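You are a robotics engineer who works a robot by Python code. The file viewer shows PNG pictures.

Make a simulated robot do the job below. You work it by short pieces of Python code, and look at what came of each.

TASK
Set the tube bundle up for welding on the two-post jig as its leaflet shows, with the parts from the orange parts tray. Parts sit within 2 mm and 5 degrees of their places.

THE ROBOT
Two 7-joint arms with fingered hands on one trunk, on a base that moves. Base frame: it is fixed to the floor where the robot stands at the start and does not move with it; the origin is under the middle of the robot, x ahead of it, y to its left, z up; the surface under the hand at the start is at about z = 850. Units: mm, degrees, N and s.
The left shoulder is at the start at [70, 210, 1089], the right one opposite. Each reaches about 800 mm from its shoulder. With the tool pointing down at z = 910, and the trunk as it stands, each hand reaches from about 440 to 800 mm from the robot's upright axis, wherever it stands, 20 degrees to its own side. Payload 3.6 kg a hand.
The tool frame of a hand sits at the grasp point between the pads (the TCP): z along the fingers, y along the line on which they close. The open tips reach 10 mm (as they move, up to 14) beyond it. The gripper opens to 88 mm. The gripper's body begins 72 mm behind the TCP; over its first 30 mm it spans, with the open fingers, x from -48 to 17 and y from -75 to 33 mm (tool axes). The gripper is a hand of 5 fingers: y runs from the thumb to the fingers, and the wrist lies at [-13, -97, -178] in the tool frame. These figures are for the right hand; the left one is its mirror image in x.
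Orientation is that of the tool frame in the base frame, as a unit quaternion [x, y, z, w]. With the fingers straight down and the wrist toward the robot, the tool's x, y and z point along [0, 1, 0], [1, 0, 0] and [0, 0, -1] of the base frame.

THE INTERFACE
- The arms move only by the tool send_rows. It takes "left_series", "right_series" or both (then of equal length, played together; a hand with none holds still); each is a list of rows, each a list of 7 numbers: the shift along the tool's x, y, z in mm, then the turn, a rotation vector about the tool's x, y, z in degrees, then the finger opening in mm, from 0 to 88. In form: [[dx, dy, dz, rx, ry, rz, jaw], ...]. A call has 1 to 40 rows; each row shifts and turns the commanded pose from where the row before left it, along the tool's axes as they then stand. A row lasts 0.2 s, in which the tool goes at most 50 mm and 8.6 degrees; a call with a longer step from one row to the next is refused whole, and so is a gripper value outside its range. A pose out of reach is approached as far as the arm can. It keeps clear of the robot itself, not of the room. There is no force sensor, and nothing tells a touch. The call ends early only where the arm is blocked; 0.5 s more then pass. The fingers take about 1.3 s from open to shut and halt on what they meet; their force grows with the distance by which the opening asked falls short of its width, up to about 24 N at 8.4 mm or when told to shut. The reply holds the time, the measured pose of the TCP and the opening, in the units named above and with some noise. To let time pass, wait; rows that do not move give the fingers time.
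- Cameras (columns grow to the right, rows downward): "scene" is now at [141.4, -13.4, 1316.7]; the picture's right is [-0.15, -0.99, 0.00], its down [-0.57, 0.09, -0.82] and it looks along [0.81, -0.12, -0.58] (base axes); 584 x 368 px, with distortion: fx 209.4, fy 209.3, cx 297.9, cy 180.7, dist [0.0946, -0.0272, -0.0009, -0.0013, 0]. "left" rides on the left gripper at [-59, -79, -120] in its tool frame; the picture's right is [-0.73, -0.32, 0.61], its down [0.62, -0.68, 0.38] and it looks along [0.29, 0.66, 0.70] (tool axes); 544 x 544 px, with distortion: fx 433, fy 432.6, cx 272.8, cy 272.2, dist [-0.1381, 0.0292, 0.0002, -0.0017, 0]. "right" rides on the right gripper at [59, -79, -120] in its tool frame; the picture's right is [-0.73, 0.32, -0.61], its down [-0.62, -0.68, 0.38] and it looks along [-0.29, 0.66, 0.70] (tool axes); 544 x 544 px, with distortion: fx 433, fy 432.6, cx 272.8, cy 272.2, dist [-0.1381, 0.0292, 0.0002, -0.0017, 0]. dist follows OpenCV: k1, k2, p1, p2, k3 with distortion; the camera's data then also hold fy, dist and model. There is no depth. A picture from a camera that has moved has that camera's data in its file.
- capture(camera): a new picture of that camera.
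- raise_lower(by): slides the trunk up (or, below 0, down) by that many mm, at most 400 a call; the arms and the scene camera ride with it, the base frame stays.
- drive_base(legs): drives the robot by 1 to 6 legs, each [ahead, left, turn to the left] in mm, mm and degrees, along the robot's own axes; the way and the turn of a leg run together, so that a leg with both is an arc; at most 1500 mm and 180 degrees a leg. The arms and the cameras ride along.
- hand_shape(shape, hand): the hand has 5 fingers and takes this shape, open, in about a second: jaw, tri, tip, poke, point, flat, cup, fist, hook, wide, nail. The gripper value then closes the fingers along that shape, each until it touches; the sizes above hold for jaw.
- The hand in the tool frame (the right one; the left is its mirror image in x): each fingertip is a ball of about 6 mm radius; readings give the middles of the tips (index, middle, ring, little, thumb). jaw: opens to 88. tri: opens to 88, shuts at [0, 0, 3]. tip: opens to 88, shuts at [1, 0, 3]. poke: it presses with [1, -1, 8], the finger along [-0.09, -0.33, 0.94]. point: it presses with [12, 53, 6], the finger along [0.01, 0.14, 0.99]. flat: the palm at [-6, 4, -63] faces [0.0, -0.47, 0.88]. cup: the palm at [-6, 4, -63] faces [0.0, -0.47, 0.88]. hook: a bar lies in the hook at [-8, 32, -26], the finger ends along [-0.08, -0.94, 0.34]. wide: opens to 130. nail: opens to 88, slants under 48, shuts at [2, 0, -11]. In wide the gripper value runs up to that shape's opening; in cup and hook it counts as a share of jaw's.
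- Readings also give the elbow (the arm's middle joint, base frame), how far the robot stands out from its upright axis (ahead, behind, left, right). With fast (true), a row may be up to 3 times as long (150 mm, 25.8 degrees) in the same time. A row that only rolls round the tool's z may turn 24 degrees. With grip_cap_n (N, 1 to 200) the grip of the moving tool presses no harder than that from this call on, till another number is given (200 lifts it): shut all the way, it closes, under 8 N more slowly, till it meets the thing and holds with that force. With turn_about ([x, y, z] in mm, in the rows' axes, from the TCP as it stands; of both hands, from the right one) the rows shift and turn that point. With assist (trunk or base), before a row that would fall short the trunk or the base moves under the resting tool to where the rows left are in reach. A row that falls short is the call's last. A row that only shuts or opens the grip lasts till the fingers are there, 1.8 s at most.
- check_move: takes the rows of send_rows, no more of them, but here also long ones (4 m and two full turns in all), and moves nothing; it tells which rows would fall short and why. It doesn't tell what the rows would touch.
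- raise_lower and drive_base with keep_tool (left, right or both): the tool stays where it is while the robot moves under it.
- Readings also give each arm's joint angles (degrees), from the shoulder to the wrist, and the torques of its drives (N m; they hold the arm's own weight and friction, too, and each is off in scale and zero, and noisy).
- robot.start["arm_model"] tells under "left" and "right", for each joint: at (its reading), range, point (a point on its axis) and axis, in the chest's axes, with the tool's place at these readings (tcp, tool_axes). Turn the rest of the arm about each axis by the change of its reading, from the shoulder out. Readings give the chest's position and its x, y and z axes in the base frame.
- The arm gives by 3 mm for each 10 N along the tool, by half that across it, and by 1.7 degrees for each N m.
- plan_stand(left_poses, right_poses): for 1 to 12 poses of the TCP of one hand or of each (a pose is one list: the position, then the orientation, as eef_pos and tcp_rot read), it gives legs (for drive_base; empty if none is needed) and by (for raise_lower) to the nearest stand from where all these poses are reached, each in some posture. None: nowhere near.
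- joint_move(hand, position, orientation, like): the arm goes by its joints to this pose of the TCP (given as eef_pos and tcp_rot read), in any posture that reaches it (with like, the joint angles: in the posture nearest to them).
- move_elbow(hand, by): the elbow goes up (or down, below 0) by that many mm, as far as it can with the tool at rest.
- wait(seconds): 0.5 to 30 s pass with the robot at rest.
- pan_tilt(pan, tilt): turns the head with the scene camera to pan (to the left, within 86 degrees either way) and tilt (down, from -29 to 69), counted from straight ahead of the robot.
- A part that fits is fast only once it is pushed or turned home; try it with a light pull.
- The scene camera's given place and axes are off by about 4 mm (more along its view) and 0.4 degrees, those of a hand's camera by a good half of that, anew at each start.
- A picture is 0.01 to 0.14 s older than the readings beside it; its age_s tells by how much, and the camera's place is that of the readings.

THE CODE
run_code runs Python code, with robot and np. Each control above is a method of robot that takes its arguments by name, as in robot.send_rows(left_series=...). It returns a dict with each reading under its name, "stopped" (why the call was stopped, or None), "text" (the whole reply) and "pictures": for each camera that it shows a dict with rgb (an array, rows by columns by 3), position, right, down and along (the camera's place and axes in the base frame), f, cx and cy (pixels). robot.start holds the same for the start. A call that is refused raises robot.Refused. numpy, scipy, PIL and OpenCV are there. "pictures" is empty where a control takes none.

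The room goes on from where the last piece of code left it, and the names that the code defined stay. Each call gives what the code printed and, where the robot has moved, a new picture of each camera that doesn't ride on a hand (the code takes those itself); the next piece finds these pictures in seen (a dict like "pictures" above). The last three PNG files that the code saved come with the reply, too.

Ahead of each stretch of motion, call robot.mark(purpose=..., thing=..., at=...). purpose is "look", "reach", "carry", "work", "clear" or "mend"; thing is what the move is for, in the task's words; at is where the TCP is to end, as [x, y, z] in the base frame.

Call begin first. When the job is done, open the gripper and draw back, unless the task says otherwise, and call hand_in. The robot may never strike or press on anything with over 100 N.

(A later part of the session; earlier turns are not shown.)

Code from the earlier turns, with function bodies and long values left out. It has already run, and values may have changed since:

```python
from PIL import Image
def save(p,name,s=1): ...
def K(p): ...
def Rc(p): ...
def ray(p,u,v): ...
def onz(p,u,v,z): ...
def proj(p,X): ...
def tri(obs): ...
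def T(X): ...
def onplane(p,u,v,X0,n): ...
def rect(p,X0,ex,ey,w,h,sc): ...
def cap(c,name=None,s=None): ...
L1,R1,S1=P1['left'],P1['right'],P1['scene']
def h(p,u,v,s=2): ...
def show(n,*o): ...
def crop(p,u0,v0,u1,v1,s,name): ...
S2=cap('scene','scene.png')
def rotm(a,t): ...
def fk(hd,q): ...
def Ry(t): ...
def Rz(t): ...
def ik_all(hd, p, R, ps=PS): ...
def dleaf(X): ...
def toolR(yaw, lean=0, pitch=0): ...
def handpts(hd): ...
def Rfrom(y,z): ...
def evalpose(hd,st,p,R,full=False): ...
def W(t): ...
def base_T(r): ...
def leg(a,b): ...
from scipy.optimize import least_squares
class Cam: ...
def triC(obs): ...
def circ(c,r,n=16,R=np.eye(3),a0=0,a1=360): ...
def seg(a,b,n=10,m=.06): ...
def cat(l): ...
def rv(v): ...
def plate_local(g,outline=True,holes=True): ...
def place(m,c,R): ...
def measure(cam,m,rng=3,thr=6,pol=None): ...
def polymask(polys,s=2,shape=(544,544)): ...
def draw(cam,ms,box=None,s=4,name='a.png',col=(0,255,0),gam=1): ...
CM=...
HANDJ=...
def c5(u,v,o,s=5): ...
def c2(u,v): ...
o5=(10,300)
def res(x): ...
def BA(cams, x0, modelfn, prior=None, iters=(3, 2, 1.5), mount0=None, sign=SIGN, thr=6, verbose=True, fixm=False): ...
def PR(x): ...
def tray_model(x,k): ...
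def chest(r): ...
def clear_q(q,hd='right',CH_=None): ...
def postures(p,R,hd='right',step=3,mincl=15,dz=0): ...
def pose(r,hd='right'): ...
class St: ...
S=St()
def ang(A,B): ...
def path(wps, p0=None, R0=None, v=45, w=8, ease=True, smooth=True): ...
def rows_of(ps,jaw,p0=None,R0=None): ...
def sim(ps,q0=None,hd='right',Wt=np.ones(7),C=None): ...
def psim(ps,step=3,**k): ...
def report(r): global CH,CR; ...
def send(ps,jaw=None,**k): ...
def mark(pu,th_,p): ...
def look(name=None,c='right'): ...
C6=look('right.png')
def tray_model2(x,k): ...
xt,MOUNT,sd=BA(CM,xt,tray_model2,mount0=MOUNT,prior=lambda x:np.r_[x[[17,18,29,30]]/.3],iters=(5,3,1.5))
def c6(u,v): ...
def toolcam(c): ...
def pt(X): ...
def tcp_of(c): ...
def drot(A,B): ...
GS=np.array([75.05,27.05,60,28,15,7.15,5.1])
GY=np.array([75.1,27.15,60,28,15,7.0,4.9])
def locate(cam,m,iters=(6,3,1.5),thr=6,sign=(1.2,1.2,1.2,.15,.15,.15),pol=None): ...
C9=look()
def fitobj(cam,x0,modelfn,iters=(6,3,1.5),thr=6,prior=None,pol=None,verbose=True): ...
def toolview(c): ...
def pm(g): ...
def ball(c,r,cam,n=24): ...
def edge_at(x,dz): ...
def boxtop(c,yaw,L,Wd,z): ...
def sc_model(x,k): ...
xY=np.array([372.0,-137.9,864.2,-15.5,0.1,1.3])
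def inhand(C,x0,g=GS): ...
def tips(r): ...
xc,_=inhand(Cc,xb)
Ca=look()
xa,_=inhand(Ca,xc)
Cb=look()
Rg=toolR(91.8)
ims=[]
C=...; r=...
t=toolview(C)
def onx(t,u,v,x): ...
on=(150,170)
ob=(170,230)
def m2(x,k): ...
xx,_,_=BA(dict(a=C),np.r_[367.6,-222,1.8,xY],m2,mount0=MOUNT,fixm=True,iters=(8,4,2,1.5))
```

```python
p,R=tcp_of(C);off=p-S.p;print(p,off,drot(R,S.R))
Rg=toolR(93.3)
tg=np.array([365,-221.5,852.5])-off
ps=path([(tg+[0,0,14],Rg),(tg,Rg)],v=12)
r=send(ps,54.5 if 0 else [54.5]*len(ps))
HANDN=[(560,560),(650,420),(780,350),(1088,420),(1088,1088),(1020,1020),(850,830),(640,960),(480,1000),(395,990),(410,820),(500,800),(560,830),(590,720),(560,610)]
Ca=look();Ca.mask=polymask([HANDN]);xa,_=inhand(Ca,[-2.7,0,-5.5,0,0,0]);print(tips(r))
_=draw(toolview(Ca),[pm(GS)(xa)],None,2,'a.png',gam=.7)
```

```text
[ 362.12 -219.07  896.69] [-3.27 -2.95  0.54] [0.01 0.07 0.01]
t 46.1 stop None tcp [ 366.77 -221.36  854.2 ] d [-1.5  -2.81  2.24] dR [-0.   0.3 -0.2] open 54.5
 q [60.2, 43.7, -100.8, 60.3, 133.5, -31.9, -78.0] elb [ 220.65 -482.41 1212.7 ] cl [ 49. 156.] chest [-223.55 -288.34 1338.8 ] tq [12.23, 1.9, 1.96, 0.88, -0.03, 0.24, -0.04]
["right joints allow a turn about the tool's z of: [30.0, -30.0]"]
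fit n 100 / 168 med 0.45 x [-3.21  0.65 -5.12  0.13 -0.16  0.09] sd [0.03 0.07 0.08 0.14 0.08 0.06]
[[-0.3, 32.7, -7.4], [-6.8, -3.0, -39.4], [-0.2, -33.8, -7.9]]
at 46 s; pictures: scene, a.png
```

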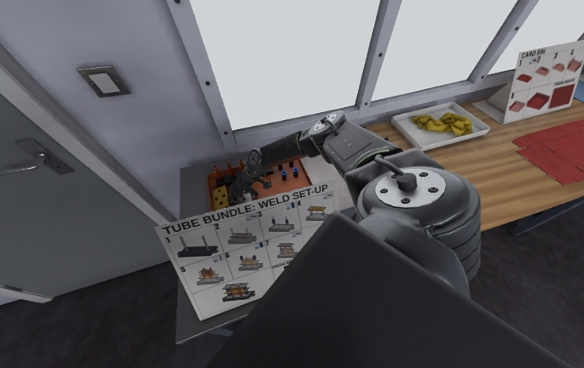

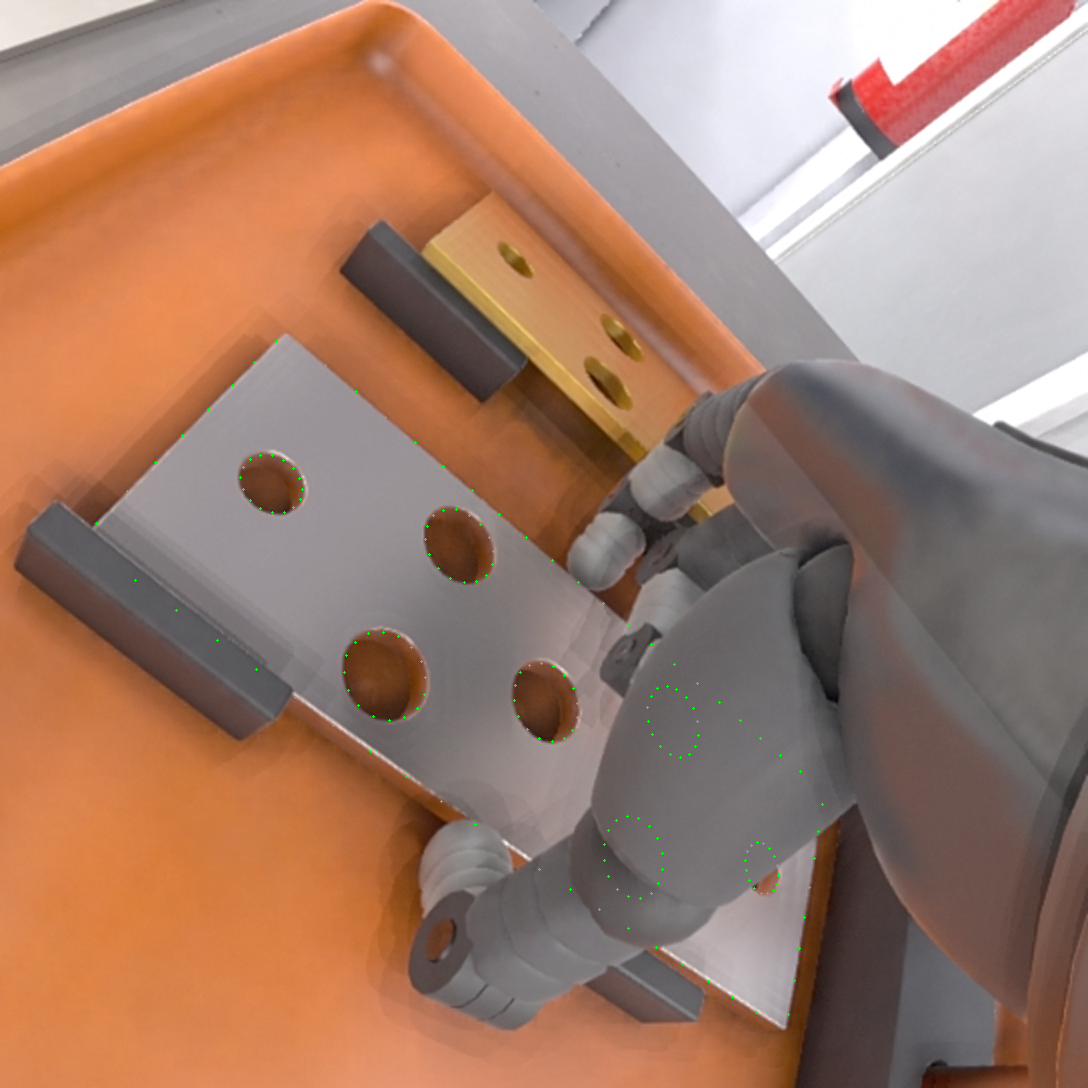

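```python
r=send([(S.p+[0,-.7,-2],S.R)],54.5)
r=send([(S.p+[0,0,-1.5],S.R),(S.p+[0,0,-1.5],S.R)],[0,0],grip_cap_n=8)
Cb=look();Cb.mask=Ca.mask;xb,_=inhand(Cb,xa);print(tips(r))
_=draw(toolview(Cb),[pm(GS)(xb)],None,2,'a.png',gam=1)
```

```text
t 46.7 stop None tcp [ 367.2  -221.33  853.7 ] d [-1.08 -2.08  3.74] dR [-0.1  0.1 -0.2] open 54.3
 q [60.0, 43.6, -100.6, 60.0, 133.6, -31.9, -78.2] elb [ 219.94 -480.62 1213.7 ] cl [ 48. 156.] chest [-224.04 -288.45 1338.8 ] tq [9.24, 1.54, 1.61, 0.77, -0.14, 0.1, -0.19]
["right joints allow a turn about the tool's z of: [30.0, -30.0]"]
t 47.6 stop None tcp [ 366.68 -221.94  851.6 ] d [-1.59 -2.69  3.14] dR [-0.   0.3 -0.2] open 49.8
 q [59.6, 43.3, -100.3, 59.5, 133.8, -32.1, -78.7] elb [ 220.38 -480.87 1210.5 ] cl [ 47. 157.] chest [-223.36 -288.11 1338.7 ] tq [11.97, 1.71, 1.43, 1.07, -0.09, 0.22, 0.01]
["right joints allow a turn about the tool's z of: [30.0, -30.0]"]
fit n 99 / 168 med 0.38 x [-2.45  0.83 -7.8  -0.35 -0.64  0.22] sd [0.03 0.07 0.09 0.14 0.08 0.06]
[[0.2, 29.6, -10.6], [-7.0, -3.2, -42.6], [-0.6, -30.4, -9.7]]
at 48 s; pictures: scene, a.png
```

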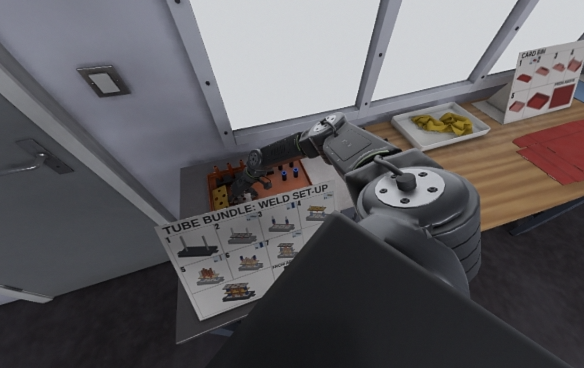

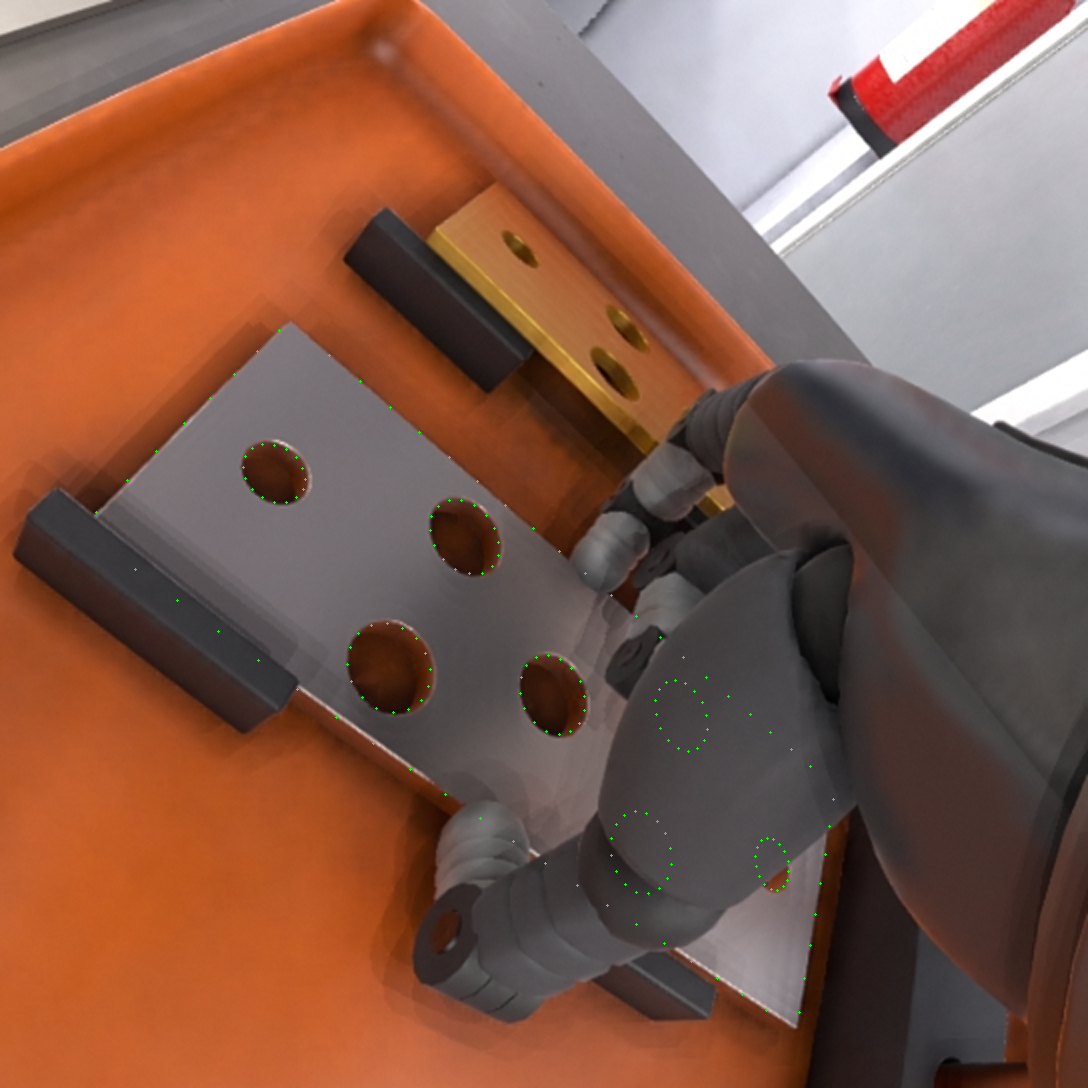

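```python
r=send(path([(S.p+[0,.7,3],None),(S.p+[0,1.5,13],None)],v=3),0,grip_cap_n=8)
Cc=look();Cc.mask=Ca.mask;xc,_=inhand(Cc,xb);print(tips(r))
_=draw(toolview(Cc),[pm(GS)(xc)],None,2,'a.png',gam=1)
```

```text
t 49.5 stop None tcp [ 367.06 -220.56  862.4 ] d [-1.21 -2.81  0.94] dR [-0.   0.3 -0.2] open 26.2
 q [61.5, 44.9, -101.5, 62.8, 132.0, -31.5, -75.7] elb [ 220.95 -483.45 1222.5 ] cl [ 52. 151.] chest [-224.26 -287.48 1337.4 ] tq [15.02, 2.56, 3.1, 1.27, 0.25, 0.16, 0.04]
["right joints allow a turn about the tool's z of: [20.0, -40.0]"]
fit n 20 / 168 med 0.1 x [-4.3  -0.63 -6.45 -1.5   2.96 -0.02] sd [0.05 0.2  0.26 0.38 0.26 0.14]
[[1.8, 16.2, -10.9], [-7.0, -3.0, -40.3], [0.8, -20.5, -12.8]]
at 49 s; pictures: scene, a.png
```

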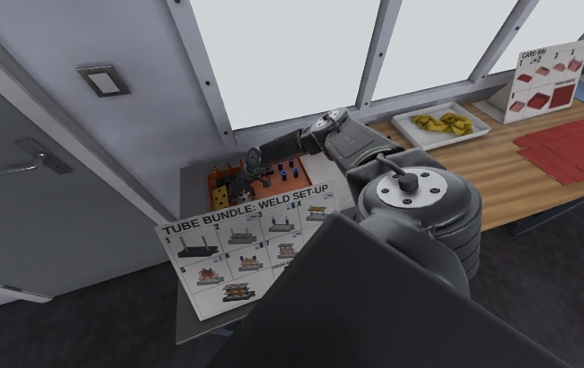

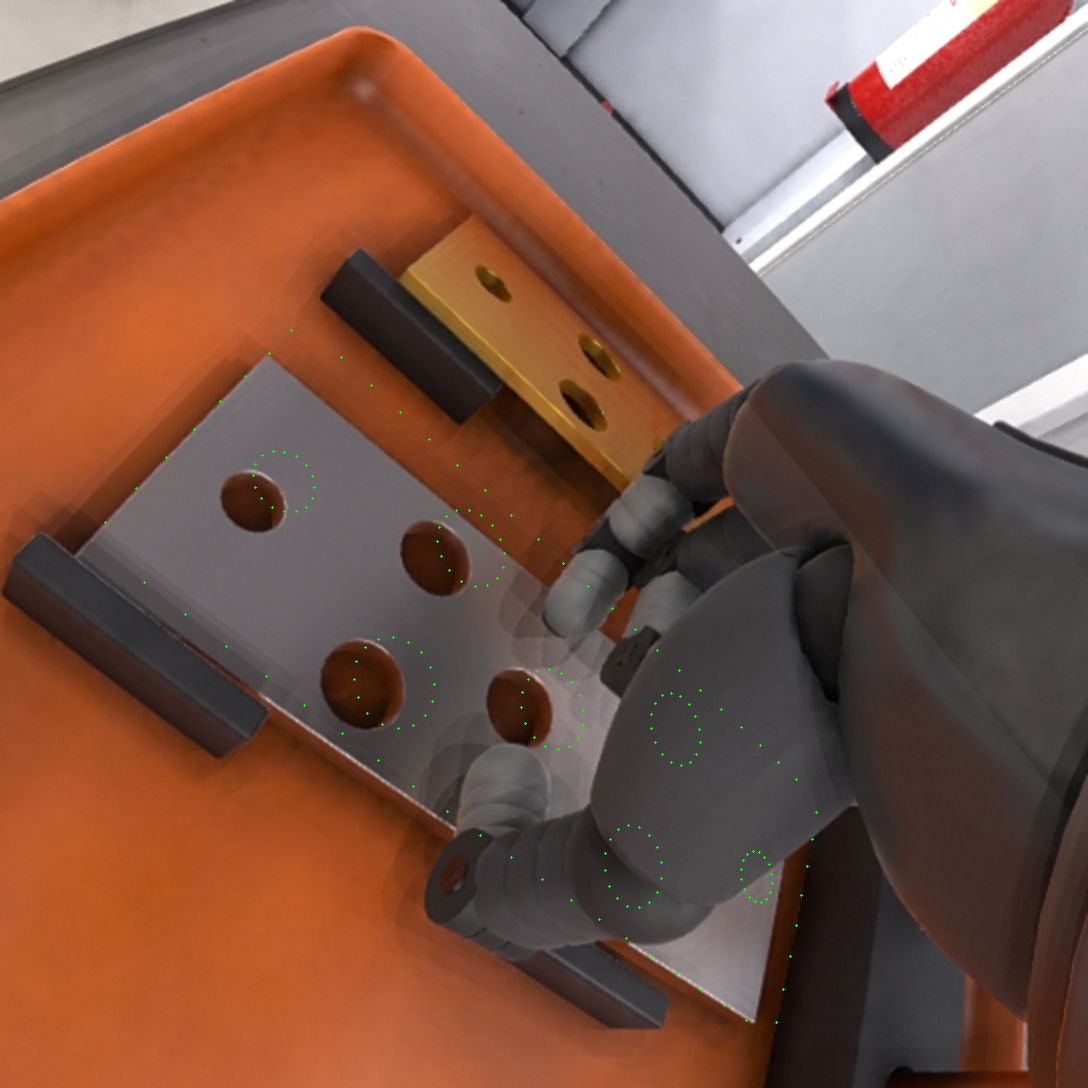

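```python
np.set_printoptions(precision=1,suppress=True,linewidth=170)
o1=(0,110)
print('wall rim',triC([(CM['R5'],*c5(72,468,o5)),(C6,*c2(112,493))])[0],CM['R5'].onz(*c5(430,1200,o5),868.5),CM['R5'].onz(*c5(250,835,o5),868.5),CM['R5'].onz(*c5(272,835,o5),868.5))
print('posts',triC([(CM['R4'],*c5(628,237,(250,440),7)),(Cam(S2),*c5(888,97,(0,0),3))]),triC([(CM['R4'],*c5(990,424,(250,440),7)),(Cam(S2),*c5(919,30,(0,0),3)),(Cam(S1),*c5(1139,558,(0,0),3))]))
for uv in [(625,435),(722,300),(668,655),(120,425)]: print(CM['R4'].onz(*c5(*uv,(250,440),7),866))
ps=path([((355,-250,930),toolR(105)),((310,-370,935),toolR(183.4)),((298,-382,905),None)]);q=psim(ps)
ps2=path([((298,-382,870),None)],*ps[-1]);q=psim(ps2,q0=q)
print('yaw180');ps3=path([((305,-390,930),None),((300,-560,1010),None),((168,-650,1015),toolR(180))],*ps2[-1]);q3=psim(ps3,q0=q)
ps4=path([((168,-650,878),None)],*ps3[-1]);psim(ps4,q0=q3)
print('yaw0');ps3=path([((305,-390,930),None),((320,-560,1010),toolR(120)),((240,-650,1015),toolR(50)),((168,-650,1015),toolR(0))],*ps2[-1]);q3=psim(ps3,q0=q)
ps4=path([((168,-650,878),None)],*ps3[-1]);psim(ps4,q0=q3)
```

```text
wall rim [ 248.9 -108.2  869.5] [ 253.7 -302.9  868.5] [ 252.4 -205.9  868.5] [ 257.  -208.4  868.5]
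posts (array([ 153.6, -555.5, 1005.1]), array([ 0.1, -0.7,  0.3,  0.1])) (array([ 150.3, -654.4, 1017.5]), array([ 0.9, -1.7,  0.3, -0.4,  0.1,  0.6]))
[ 162.3 -697.6  866. ]
[ 205.2 -723.1  866. ]
[ 117.3 -725.2  866. ]
[ 115.1 -548.7  866. ]
0 [ 365. -226.  882.] [  64.   47. -102.   65.  131.  -34.  -76.] err 0.0 cl [ 63. 145.] elb [ 226. -495. 1230.]
3 [ 347. -272.  932.] [  69.   55. -101.   72.  130.  -52.  -92.] err 0.0 cl [ 89. 136.] elb [ 225. -531. 1259.]
6 [ 337. -307.  934.] [  69.   53. -100.   67.  129.  -68. -112.] err 0.0 cl [ 93. 156.] elb [ 227. -523. 1258.]
9 [ 326. -339.  935.] [  70.   52. -103.   66.  123.  -80. -129.] err 0.1 cl [ 96. 143.] elb [ 230. -517. 1261.]
12 [ 302. -378.  917.] [  77.   53. -119.   72.  122.  -79. -144.] err 0.0 cl [ 99. 126.] elb [ 234. -518. 1278.]
13 [ 298. -382.  905.] [  76.   52. -119.   71.  122.  -77. -145.] err 0.0 cl [ 92. 128.] elb [ 232. -518. 1272.]
min clearance [ 63. 126.] max err 0.1
0 [ 298. -382.  870.] [  70.   48. -119.   64.  124.  -75. -149.] err 0.0 cl [ 74. 146.] elb [ 231. -500. 1249.]
min clearance [ 74. 146.] max err 0.0
yaw180
0 [ 301. -383.  891.] [  73.   51. -119.   67.  123.  -77. -147.] err 0.0 cl [ 87. 138.] elb [ 233. -510. 1263.]
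3 [ 304. -460.  982.] [ 101.   64. -142.   82.  126.  -80. -150.] err 0.0 cl [138.  95.] elb [ 216. -576. 1344.]
6 [ 291. -582. 1012.] [ 110.   82. -147.   84.  113.  -81. -157.] err 44.4 cl [142. 105.] elb [ 159. -651. 1335.]
9 [ 180. -646. 1015.] [  11.  110.  -63.  104.  120.  -72. -165.] err 0.0 cl [140.  98.] elb [  99. -683. 1420.]
10 [ 168. -650. 1015.] [  11.  112.  -66.  106.  120.  -70. -166.] err 0.0 cl [138. 101.] elb [  96. -683. 1428.]
min clearance [87. 89.] max err 59.7
0 [ 168. -650.  997.] [  10.  109.  -66.  104.  119.  -69. -165.] err 0.0 cl [131. 102.] elb [ 101. -684. 1413.]
3 [ 168. -650.  889.] [   7.   91.  -67.   89.  112.  -65. -165.] err 0.0 cl [117. 118.] elb [ 120. -683. 1317.]
4 [ 168. -650.  878.] [   7.   89.  -67.   87.  111.  -65. -165.] err 0.0 cl [117. 120.] elb [ 120. -681. 1306.]
min clearance [117. 102.] max err 0.0
yaw0
0 [ 300. -384.  892.] [  74.   51. -119.   68.  123.  -77. -147.] err 0.0 cl [ 87. 137.] elb [ 232. -511. 1263.]
3 [ 311. -423.  965.] [  83.   65. -118.   77.  126.  -80. -135.] err 0.1 cl [121. 114.] elb [ 213. -578. 1305.]
6 [ 318. -497.  997.] [  86.   80. -117.   79.  130.  -79. -127.] err 0.0 cl [149. 114.] elb [ 167. -642. 1319.]
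9 [ 320. -560. 1010.] [  87.   91. -117.   77.  134.  -75. -118.] err 0.0 cl [181. 130.] elb [ 123. -681. 1324.]
12 [ 306. -602. 1013.] [  87.  103. -116.   82.  136.  -66. -106.] err 0.0 cl [203. 143.] elb [  70. -711. 1327.]
15 [ 273. -636. 1014.] [  85.  116. -115.   92.  136.  -53.  -91.] err 0.0 cl [215. 148.] elb [   2. -733. 1336.]
18 [ 239. -650. 1015.] [  78.  127. -115.  104.  134.  -34.  -74.] err 0.0 cl [205. 146.] elb [ -55. -737. 1360.]
21 [ 207. -650. 1015.] [  63.  132. -115.  118.  133.   -8.  -55.] err 0.0 cl [185. 131.] elb [ -69. -729. 1411.]
24 [ 172. -650. 1015.] [  46.  131. -115.  130.  145.   20.  -46.] err 0.0 cl [170. 109.] elb [ -42. -714. 1457.]
25 [ 168. -650. 1015.] [  45.  131. -115.  131.  147.   22.  -46.] err 0.0 cl [169. 107.] elb [ -40. -713. 1459.]
min clearance [ 87. 107.] max err 0.1
0 [ 168. -650.  997.] [  47.  128. -118.  129.  146.   24.  -45.] err 0.0 cl [163. 101.] elb [ -32. -719. 1443.]
3 [ 168. -650.  889.] [  66.  109. -146.  113.  135.   35.  -33.] err 0.0 cl [137.  77.] elb [  29. -726. 1349.]
4 [ 168. -650.  878.] [  64.  104. -147.  111.  133.   38.  -28.] err 0.0 cl [135.  76.] elb [  49. -720. 1342.]
min clearance [135.  76.] max err 0.0
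at 49 s; pictures: none, as the robot has not moved
```

```python
np.set_printoptions(precision=2,suppress=True,linewidth=170)
off=np.array([-3.2,-2.8,.6])
mark('reach','steel plate (bottom tube sheet)',(298,-382,869))
ps=path([(S.p+[0,-2,30],None),((350,-265,925),toolR(112)),(np.array([300,-378,915])-off,toolR(183.4))])
r=send(ps,66,grip_cap_n=200)
r=robot.hand_shape(shape='tri',hand='right');report(r);S.jaw=88
CB=look('right.png')
```

```text
t 52.8 stop None tcp [ 301.51 -378.56  915.5 ] d [-1.69 -3.36  1.1 ] dR [ 0.3 -0.  -0. ] open 65.6
 q [76.2, 53.5, -117.0, 72.6, 121.0, -78.9, -143.6] elb [ 230.04 -522.36 1272.6 ] cl [ 98. 125.] chest [-222.68 -286.85 1337.6 ] tq [14.09, 0.89, 2.71, 0.21, 0.19, -0.2, 0.0]
["right joints allow a turn about the tool's z of: [110.0, -60.0]"]
t 53.7 stop None tcp [ 301.59 -378.62  915.4 ] d [-1.61 -3.42  1.  ] dR [ 0.1  0.1 -0. ] open 80.1
 q [76.2, 53.5, -117.0, 72.6, 121.0, -78.9, -143.5] elb [ 230.04 -522.36 1272.6 ] cl [ 98. 125.] chest [-222.68 -286.85 1337.6 ] tq [13.4, 1.14, 2.45, 0.36, 0.31, -0.15, 0.0]
at 54 s; pictures: scene, right.png
```

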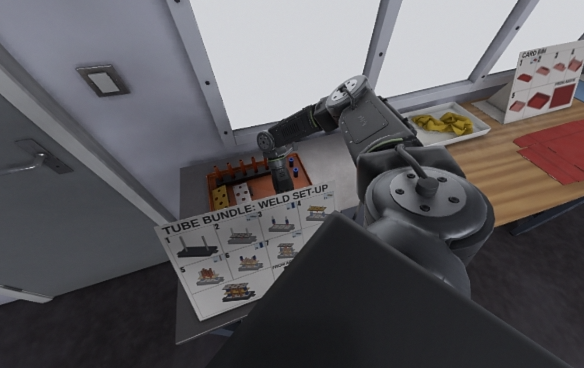

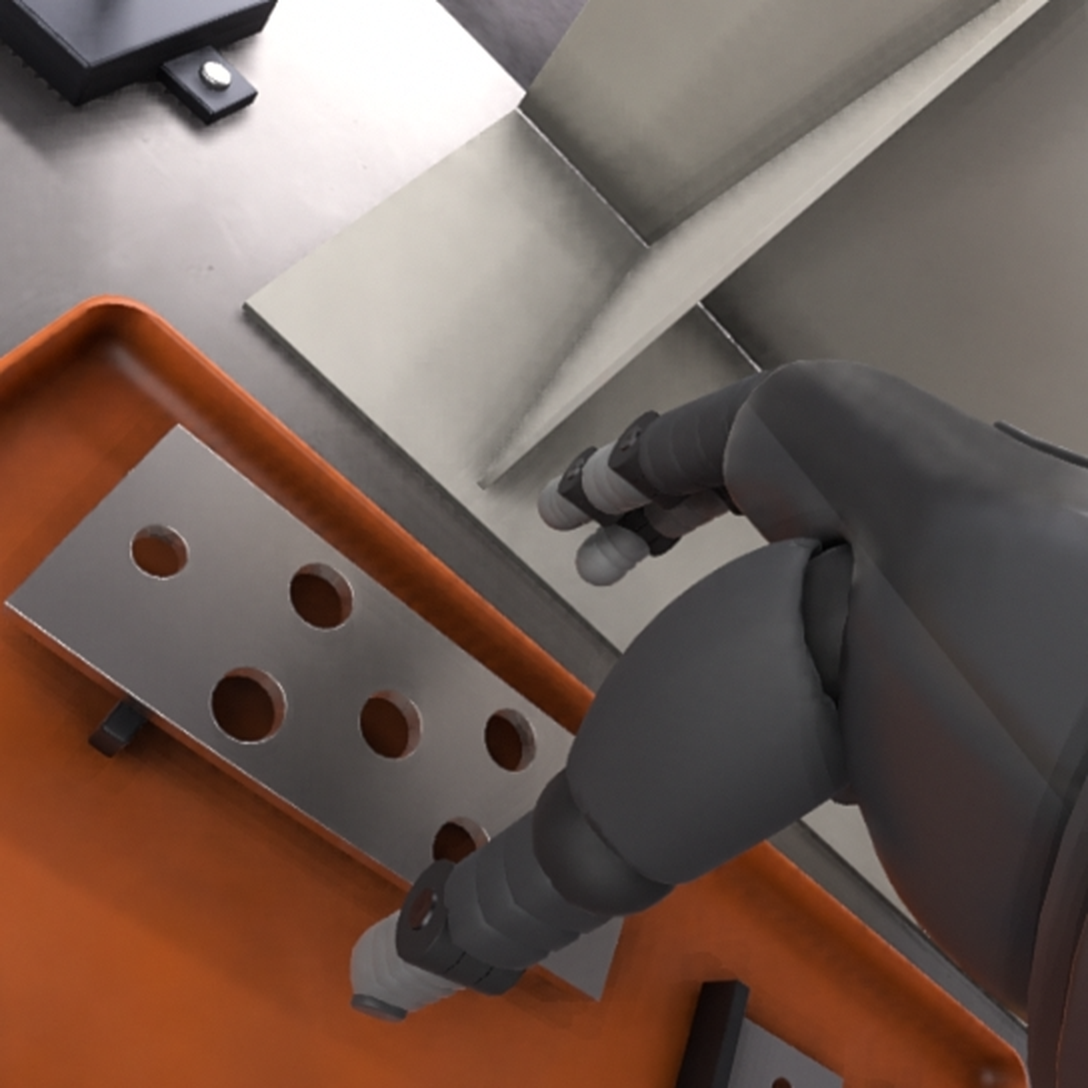

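```python
CB.mask=polymask([HANDJ]);xB=xt[26:32].copy();xB[3:5]=0
mB=place(plate_local(GS),xB[:3],PR(xB))
p,R=locate(CB,mB,iters=(10,6,3,1.5));off=p-S.p
for uv in [(300,440),(420,555),(540,660),(312,432),(430,548),(548,652),(850,905),(95,303)]: print(uv,CB.onz(*c2(*uv),869))
print(CB.onz(*c2(105,730),867),CB.onz(*c2(128,742),867),CB.onz(*c2(243,304),853),CB.onz(*c2(482,484),853),CB.onz(*c2(520,108),853))
print('jig corner',CB.onz(*c2(87,65),866),CB.onz(*c2(77,106),850))
_=draw(CB,[mB]+[seg((u,-470,869),(u,-300,869),60) for u in (250,255,260)],(0,130,400,500),3,'a.png',gam=.7)
```

```text
locate n 127 med 0.32 d [-0.07  1.42  0.03 -0.08 -0.12  0.03] | tcp [ 301.74 -376.94  914.77] off [-1.46 -1.74  0.37] [-0.03 -0.06  0.03]
(300, 440) [ 254.18 -437.41  869.  ]
(420, 555) [ 255.73 -397.52  869.  ]
(540, 660) [ 255.24 -355.98  869.  ]
(312, 432) [ 249.89 -436.72  869.  ]
(430, 548) [ 251.99 -396.48  869.  ]
(548, 652) [ 251.51 -354.98  869.  ]
(850, 905) [ 247.13 -221.34  869.  ]
(95, 303) [ 264.65 -490.85  869.  ]
[ 334.26 -426.65  867.  ] [ 333.39 -422.    867.  ] [ 220.23 -474.6   853.  ] [ 207.92 -391.63  853.  ] [  28.73 -473.39  853.  ]
jig corner [ 207.69 -547.05  866.  ] [ 205.7  -547.35  850.  ]
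at 54 s; pictures: a.png
```

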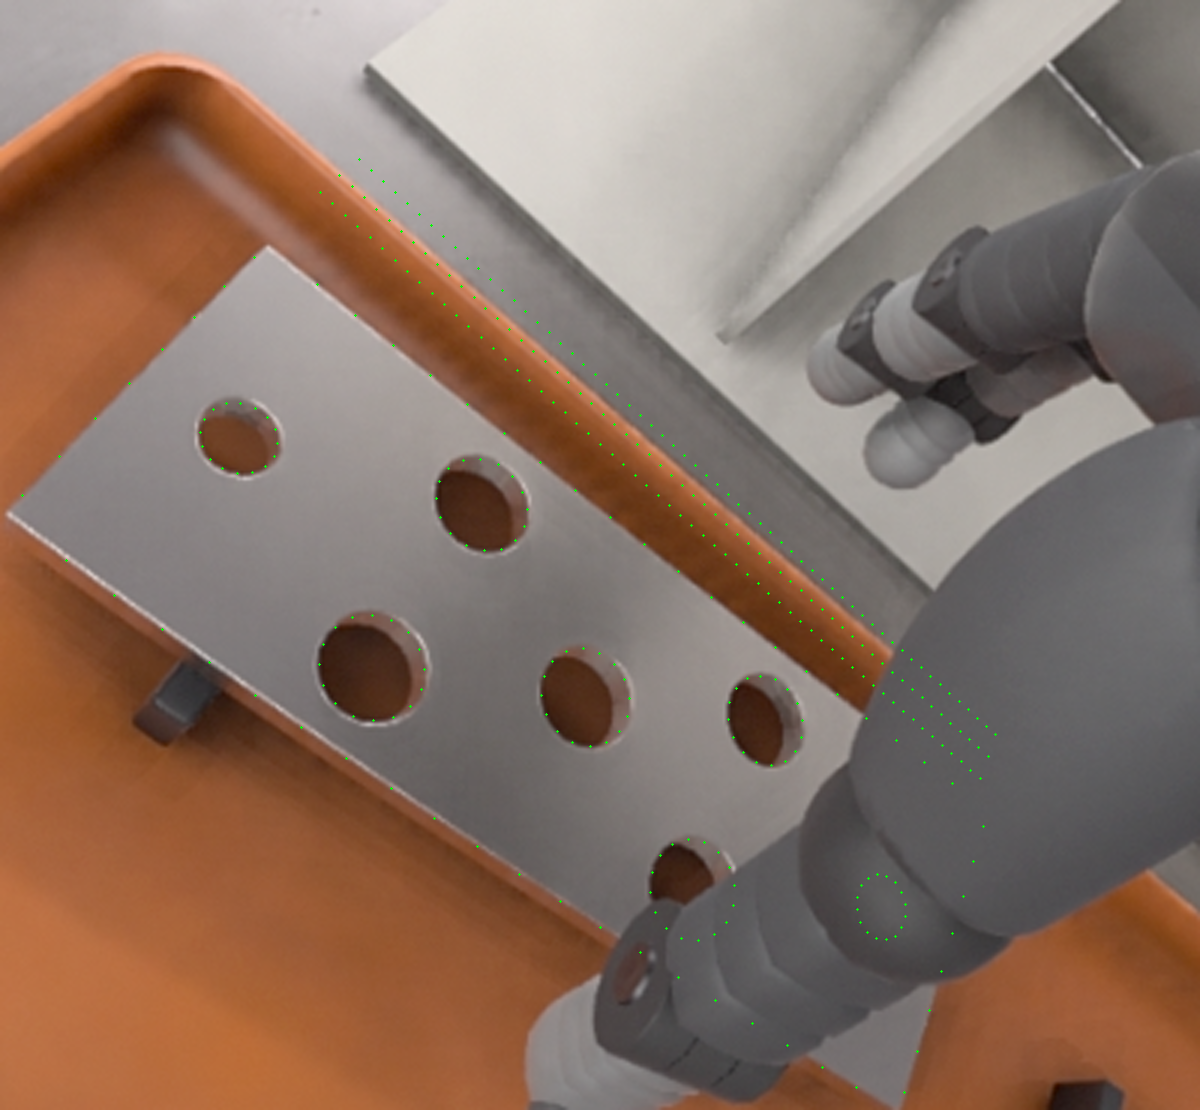

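```python
Rg=toolR(183.4);tg=np.array([299.4,-381.9,869.6])-off
ps=path([(tg+[0,0,18],Rg)],v=10);r=send(ps+[ps[-1]],[70,60,59.5,59.5,59.5,59.5][:len(ps)+1])
C=look();C.mask=C9.mask;xa,_=inhand(C,[0,1.2,15.3,0,0,0]);print(tips(r))
# bring the plate to (0,1.2,-2.6) in the tool frame
tg=S.p+S.R@(xa[:3]-[0,1.2,-2.6])
r=send(path([(tg,None)],v=8),59.5)
Ca=look();Ca.mask=C9.mask;xa,_=inhand(Ca,[0,1.2,-2.6,0,0,0]);print(tips(r))
_=draw(toolview(Ca),[pm(GS)(xa)],None,2,'a.png',gam=.8)
```

```text
t 55.4 stop None tcp [ 298.73 -382.76  887.  ] d [-2.13 -2.6  -0.23] dR [0.1 0.1 0. ] open 59.7
 q [71.9, 51.6, -116.3, 68.5, 121.0, -77.0, -146.2] elb [ 229.4  -514.61 1258.2 ] cl [ 84. 136.] chest [-222.68 -286.85 1337.6 ] tq [13.22, 2.01, 2.68, 0.44, 0.23, -0.16, 0.09]
["right joints allow a turn about the tool's z of: [120.0, -60.0]"]
fit n 100 / 168 med 0.3 x [-0.75  0.92 14.83  0.28  0.17 -0.11] sd [0.03 0.07 0.1  0.14 0.1  0.06]
[[6.7, 35.3, 3.9], [-8.0, 35.1, 3.5], [-0.2, -35.6, 3.0]]
t 56.7 stop None tcp [ 298.53 -381.14  873.6 ] d [-2.56 -1.75  3.8 ] dR [ 0.2  0.5 -0.1] open 58.9
 q [69.2, 49.5, -115.4, 64.5, 121.7, -76.7, -148.2] elb [ 227.63 -506.81 1247.8 ] cl [ 74. 144.] chest [-222.85 -286.58 1337.6 ] tq [9.51, 1.19, 1.4, 0.72, 0.09, -0.1, 0.0]
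["right joints allow a turn about the tool's z of: [140.0, -50.0]"]
fit n 93 / 168 med 0.26 x [ 0.54  1.48 -0.31  0.48  0.21 -0.14] sd [0.03 0.06 0.08 0.13 0.08 0.06]
[[7.7, 35.1, 4.3], [-7.6, 33.0, 2.8], [-0.2, -35.6, 3.0]]
at 57 s; pictures: scene, a.png
```

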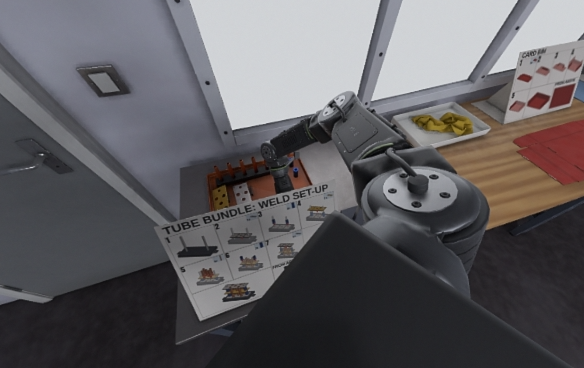

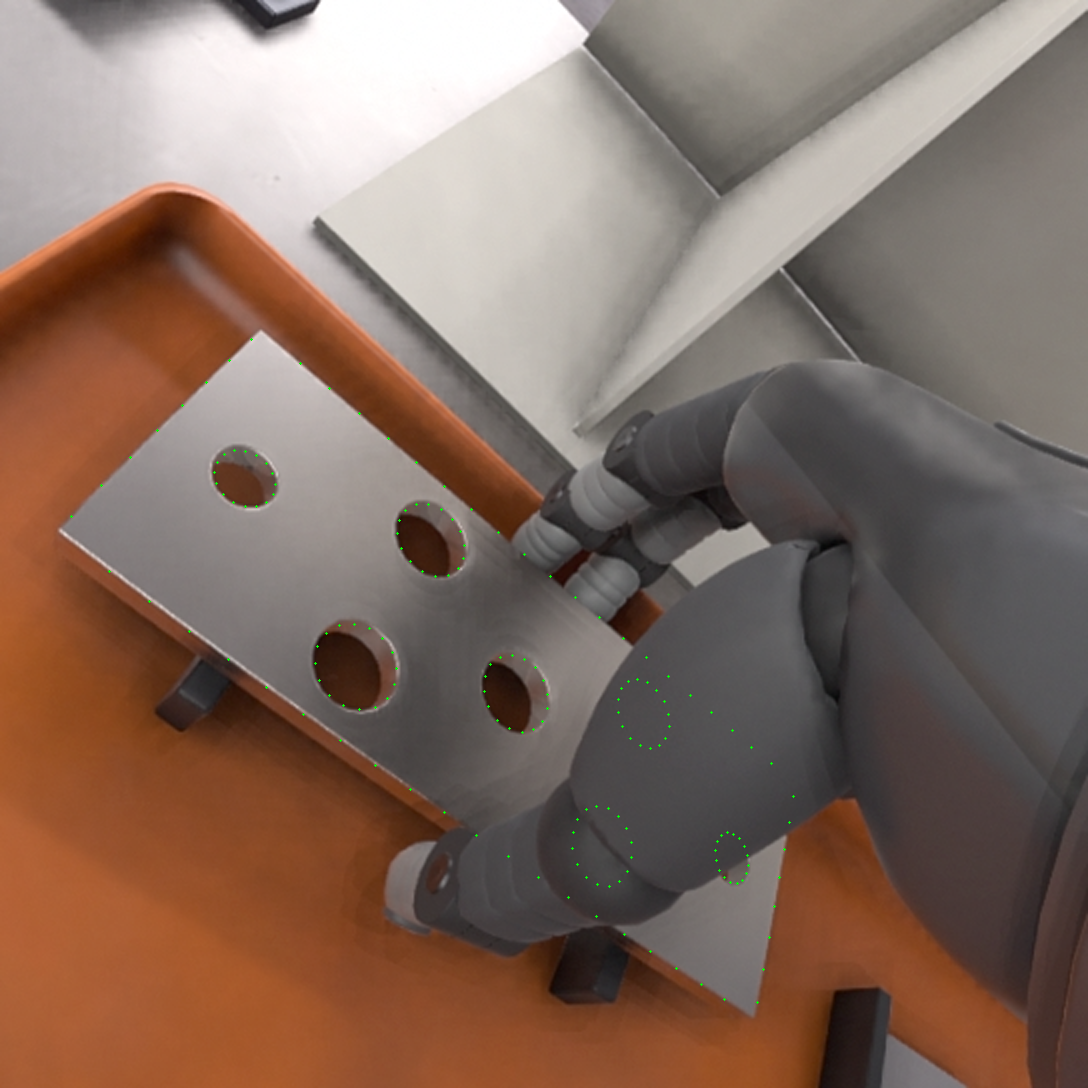

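```python
r=send(path([(S.p+[3.5,0.4,0],None)],v=2),59.5)
r=send([(S.p,S.R)],0,grip_cap_n=14)
Cb=look();Cb.mask=C9.mask;xb,_=inhand(Cb,[0,0,-2,0,0,0]);print(tips(r))
mark('carry','steel plate (bottom tube sheet)',(161,-637,876))
r=send(path([(S.p+[3,0,25],None)],v=8),0,grip_cap_n=14)
Cc=look();Cc.mask=C9.mask;xc,_=inhand(Cc,xb);print(tips(r))
_=draw(toolview(Cc),[pm(GS)(xc)],None,2,'a.png',gam=.8)
```

```text
t 57.7 stop None tcp [ 302.27 -380.91  871.6 ] d [-2.32 -1.91  1.8 ] dR [ 0.2  0.5 -0.1] open 61.2
 q [69.0, 48.9, -115.1, 63.2, 121.8, -77.2, -148.7] elb [ 229.2  -502.63 1246.6 ] cl [ 75. 148.] chest [-222.63 -286.63 1337.6 ] tq [10.41, 1.28, 1.41, 0.89, 0.08, 0.0, 0.03]
["right joints allow a turn about the tool's z of: [140.0, -50.0]"]
t 59.4 stop None tcp [ 302.73 -381.3   869.8 ] d [-1.86 -2.3   0.  ] dR [ 0.2  0.2 -0.1] open 49.5
 q [68.9, 48.9, -115.2, 63.5, 121.6, -76.8, -148.5] elb [ 229.2  -502.63 1246.6 ] cl [ 74. 147.] chest [-222.49 -286.62 1337.6 ] tq [13.02, 2.29, 2.23, 0.38, 0.17, -0.2, 0.08]
["right joints allow a turn about the tool's z of: [140.0, -50.0]"]
fit n 56 / 168 med 0.31 x [ 1.66  1.63 -0.58  1.96 -1.53  1.45] sd [0.05 0.1  0.12 0.2  0.12 0.08]
[[7.1, 33.0, 4.1], [-7.2, 33.4, 2.7], [1.8, -28.0, 3.2]]
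t 60.8 stop None tcp [ 305.02 -381.53  895.1 ] d [-2.57 -2.54  0.3 ] dR [0.1 0.1 0. ] open 49.5
 q [73.2, 51.3, -116.9, 67.8, 121.7, -77.9, -146.6] elb [ 233.22 -512.73 1262.6 ] cl [ 90. 138.] chest [-221.84 -288.48 1338.4 ] tq [15.22, 1.74, 3.34, 0.13, 0.41, -0.43, 0.09]
["right joints allow a turn about the tool's z of: [130.0, -50.0]"]
fit n 54 / 168 med 0.24 x [ 0.83  2.22 -1.03  6.71  3.29 -0.23] sd [0.03 0.08 0.11 0.16 0.13 0.08]
[[7.1, 33.0, 4.1], [-7.2, 33.4, 2.7], [1.8, -28.0, 3.2]]
at 61 s; pictures: scene, a.png
```

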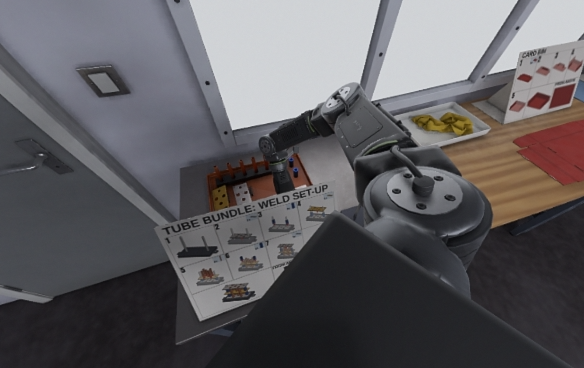

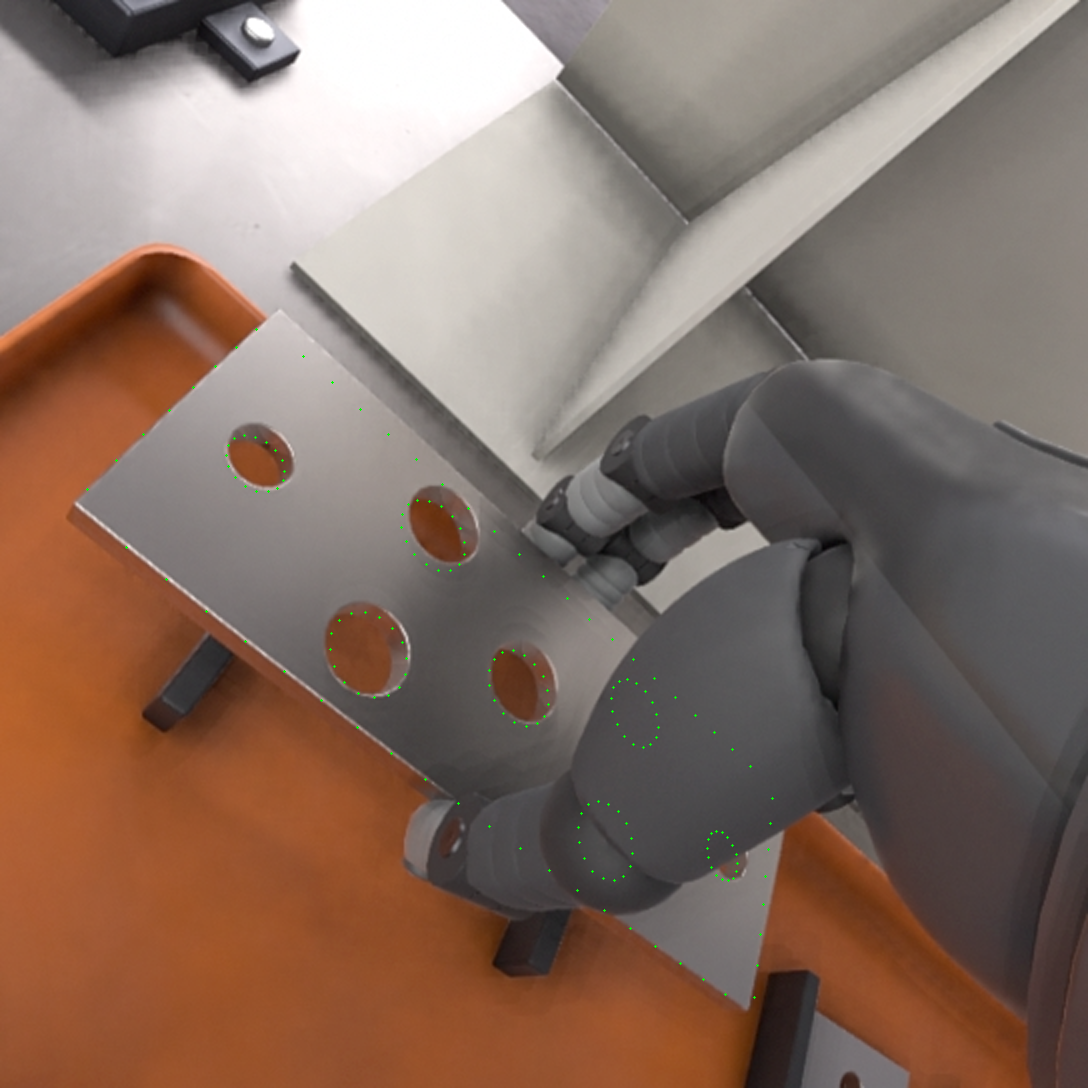

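```python
def pnp(t,pts,x0):
    Xl=np.array([p[0] for p in pts],float);uv=np.array([c2(*p[1]) for p in pts])
    return least_squares(lambda x:(t.proj(Xl@PR(x).T+x[:3])-uv).ravel(),x0).x
t=toolview(Cc)
x0=pnp(t,[((60,0,0),(260,456)),((28,15,0),(444,523)),((28,-15,0),(367,648)),((0,0,0),(523,682)),((75,27,0),(281,311)),((75,-27,0),(76,503)),((-75,-27,0),(748,1008))],np.zeros(6));print(x0)
HANDP=[(395,820),(440,785),(560,775),(585,700),(640,620),(600,615),(515,530),(560,470),(640,400),(780,350),(1088,420),(1088,1088),(1020,1020),(850,820),(690,895),(620,925),(510,935),(400,880)]
Cc.mask=polymask([HANDP]);t=toolview(Cc)
xc=fitobj(t,x0,pm(GS),iters=(3,2,1.5))
Cb.mask=Cc.mask;xb=fitobj(toolview(Cb),xc,pm(GS),iters=(5,3,2,1.5))
_=draw(t,[pm(GS)(xc)],None,2,'a.png',gam=.8)
```

```text
[ 0.69  4.17 -1.07 -0.09  1.74  0.78]
fit n 84 / 168 med 0.24 x [ 0.78  3.49 -1.9  -0.13  2.27  0.44] sd [0.04 0.08 0.09 0.14 0.09 0.07]
fit n 92 / 168 med 0.27 x [ 0.91  3.6  -2.51  0.32  0.17  0.58] sd [0.03 0.07 0.09 0.13 0.09 0.06]
at 61 s; pictures: a.png
```

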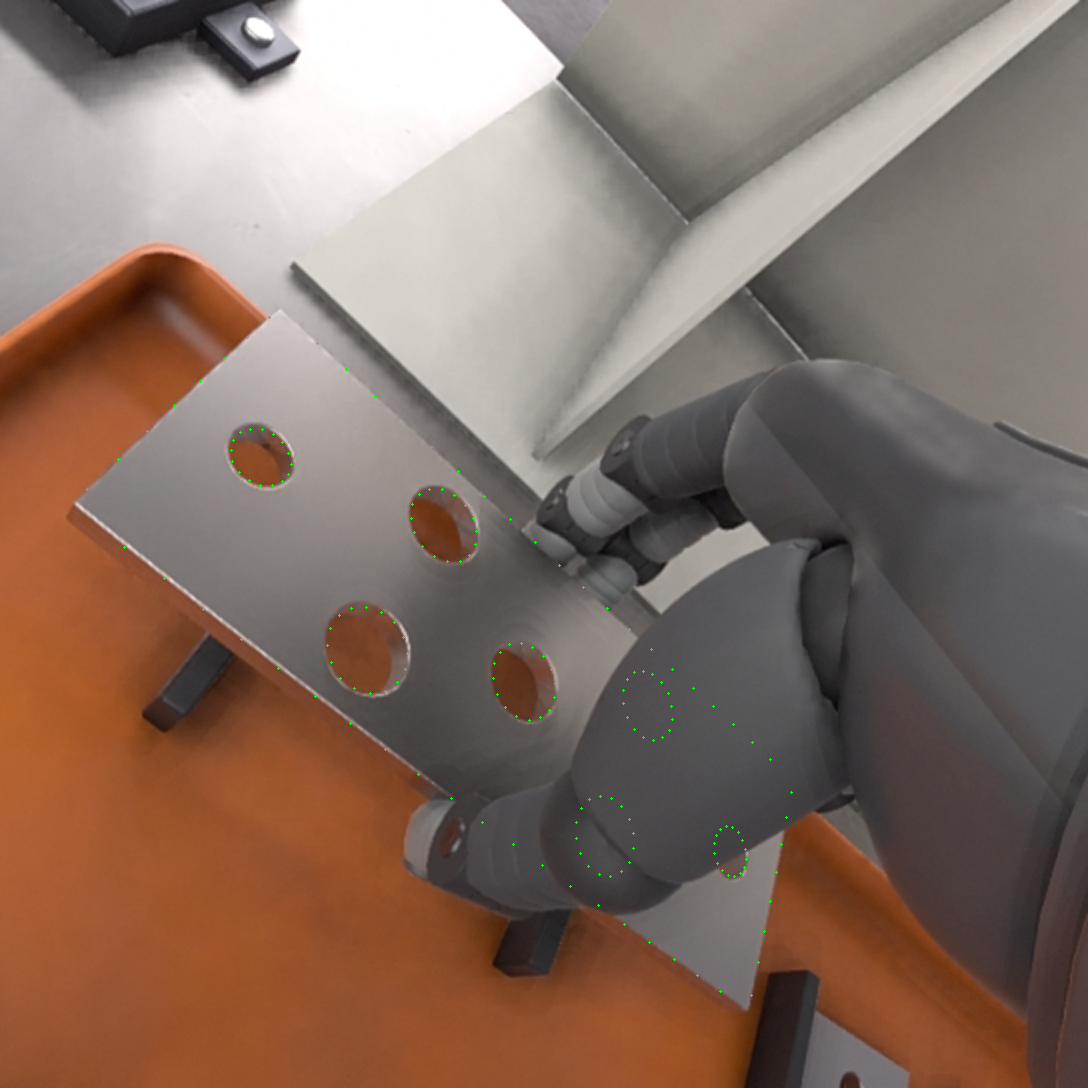

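```python
def measure_outer(cam,m,sgn,rng=3,thr=6):
    pass
ps=path([((312,-400,940),toolR(178)),((325,-540,1010),toolR(120)),((255,-635,1025),toolR(50)),((175,-637,1025),toolR(0))],v=35,w=7);q=psim(ps,step=4);print(len(ps))
print(robot.check_move(right_series=rows_of(ps,0))['text'])
_=draw(t,[],(90,190,300,380),7,'a.png',gam=1)
```

```text
0 [ 309. -385.  910.] [  75.   53. -117.   69.  122.  -79. -145.] err 0.0 cl [ 97. 135.] elb [ 234. -520. 1272.]
4 [ 318. -451.  977.] [  82.   71. -116.   78.  127.  -80. -132.] err 0.0 cl [130. 119.] elb [ 200. -604. 1309.]
8 [ 324. -519. 1005.] [  85.   85. -114.   78.  132.  -76. -120.] err 0.0 cl [163. 122.] elb [ 151. -661. 1321.]
12 [ 319. -570. 1016.] [  85.   98. -114.   82.  136.  -67. -107.] err 0.0 cl [190. 135.] elb [  96. -700. 1328.]
16 [ 290. -615. 1023.] [  84.  113. -112.   92.  135.  -53.  -90.] err 0.0 cl [206. 141.] elb [  22. -730. 1338.]
20 [ 254. -635. 1025.] [  76.  125. -111.  106.  132.  -33.  -69.] err 0.0 cl [195. 137.] elb [ -41. -738. 1366.]
24 [ 214. -637. 1025.] [  53.  130. -109.  122.  131.   -0.  -45.] err 0.0 cl [171. 113.] elb [ -43. -723. 1436.]
28 [ 175. -637. 1025.] [  37.  130. -109.  134.  146.   25.  -41.] err 0.0 cl [159.  97.] elb [ -15. -705. 1475.]
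min clearance [97. 97.] max err 0.1
29
every row is in reach
right fingertips at the last pose, as now bent (base frame): [[844.0, -422.0, 1022.0], [853.0, -433.0, 1023.0], [833.0, -468.0, 1080.0], [838.0, -476.0, 1085.0], [801.0, -466.0, 1023.0]]
at 61 s; pictures: scene, a.png
```

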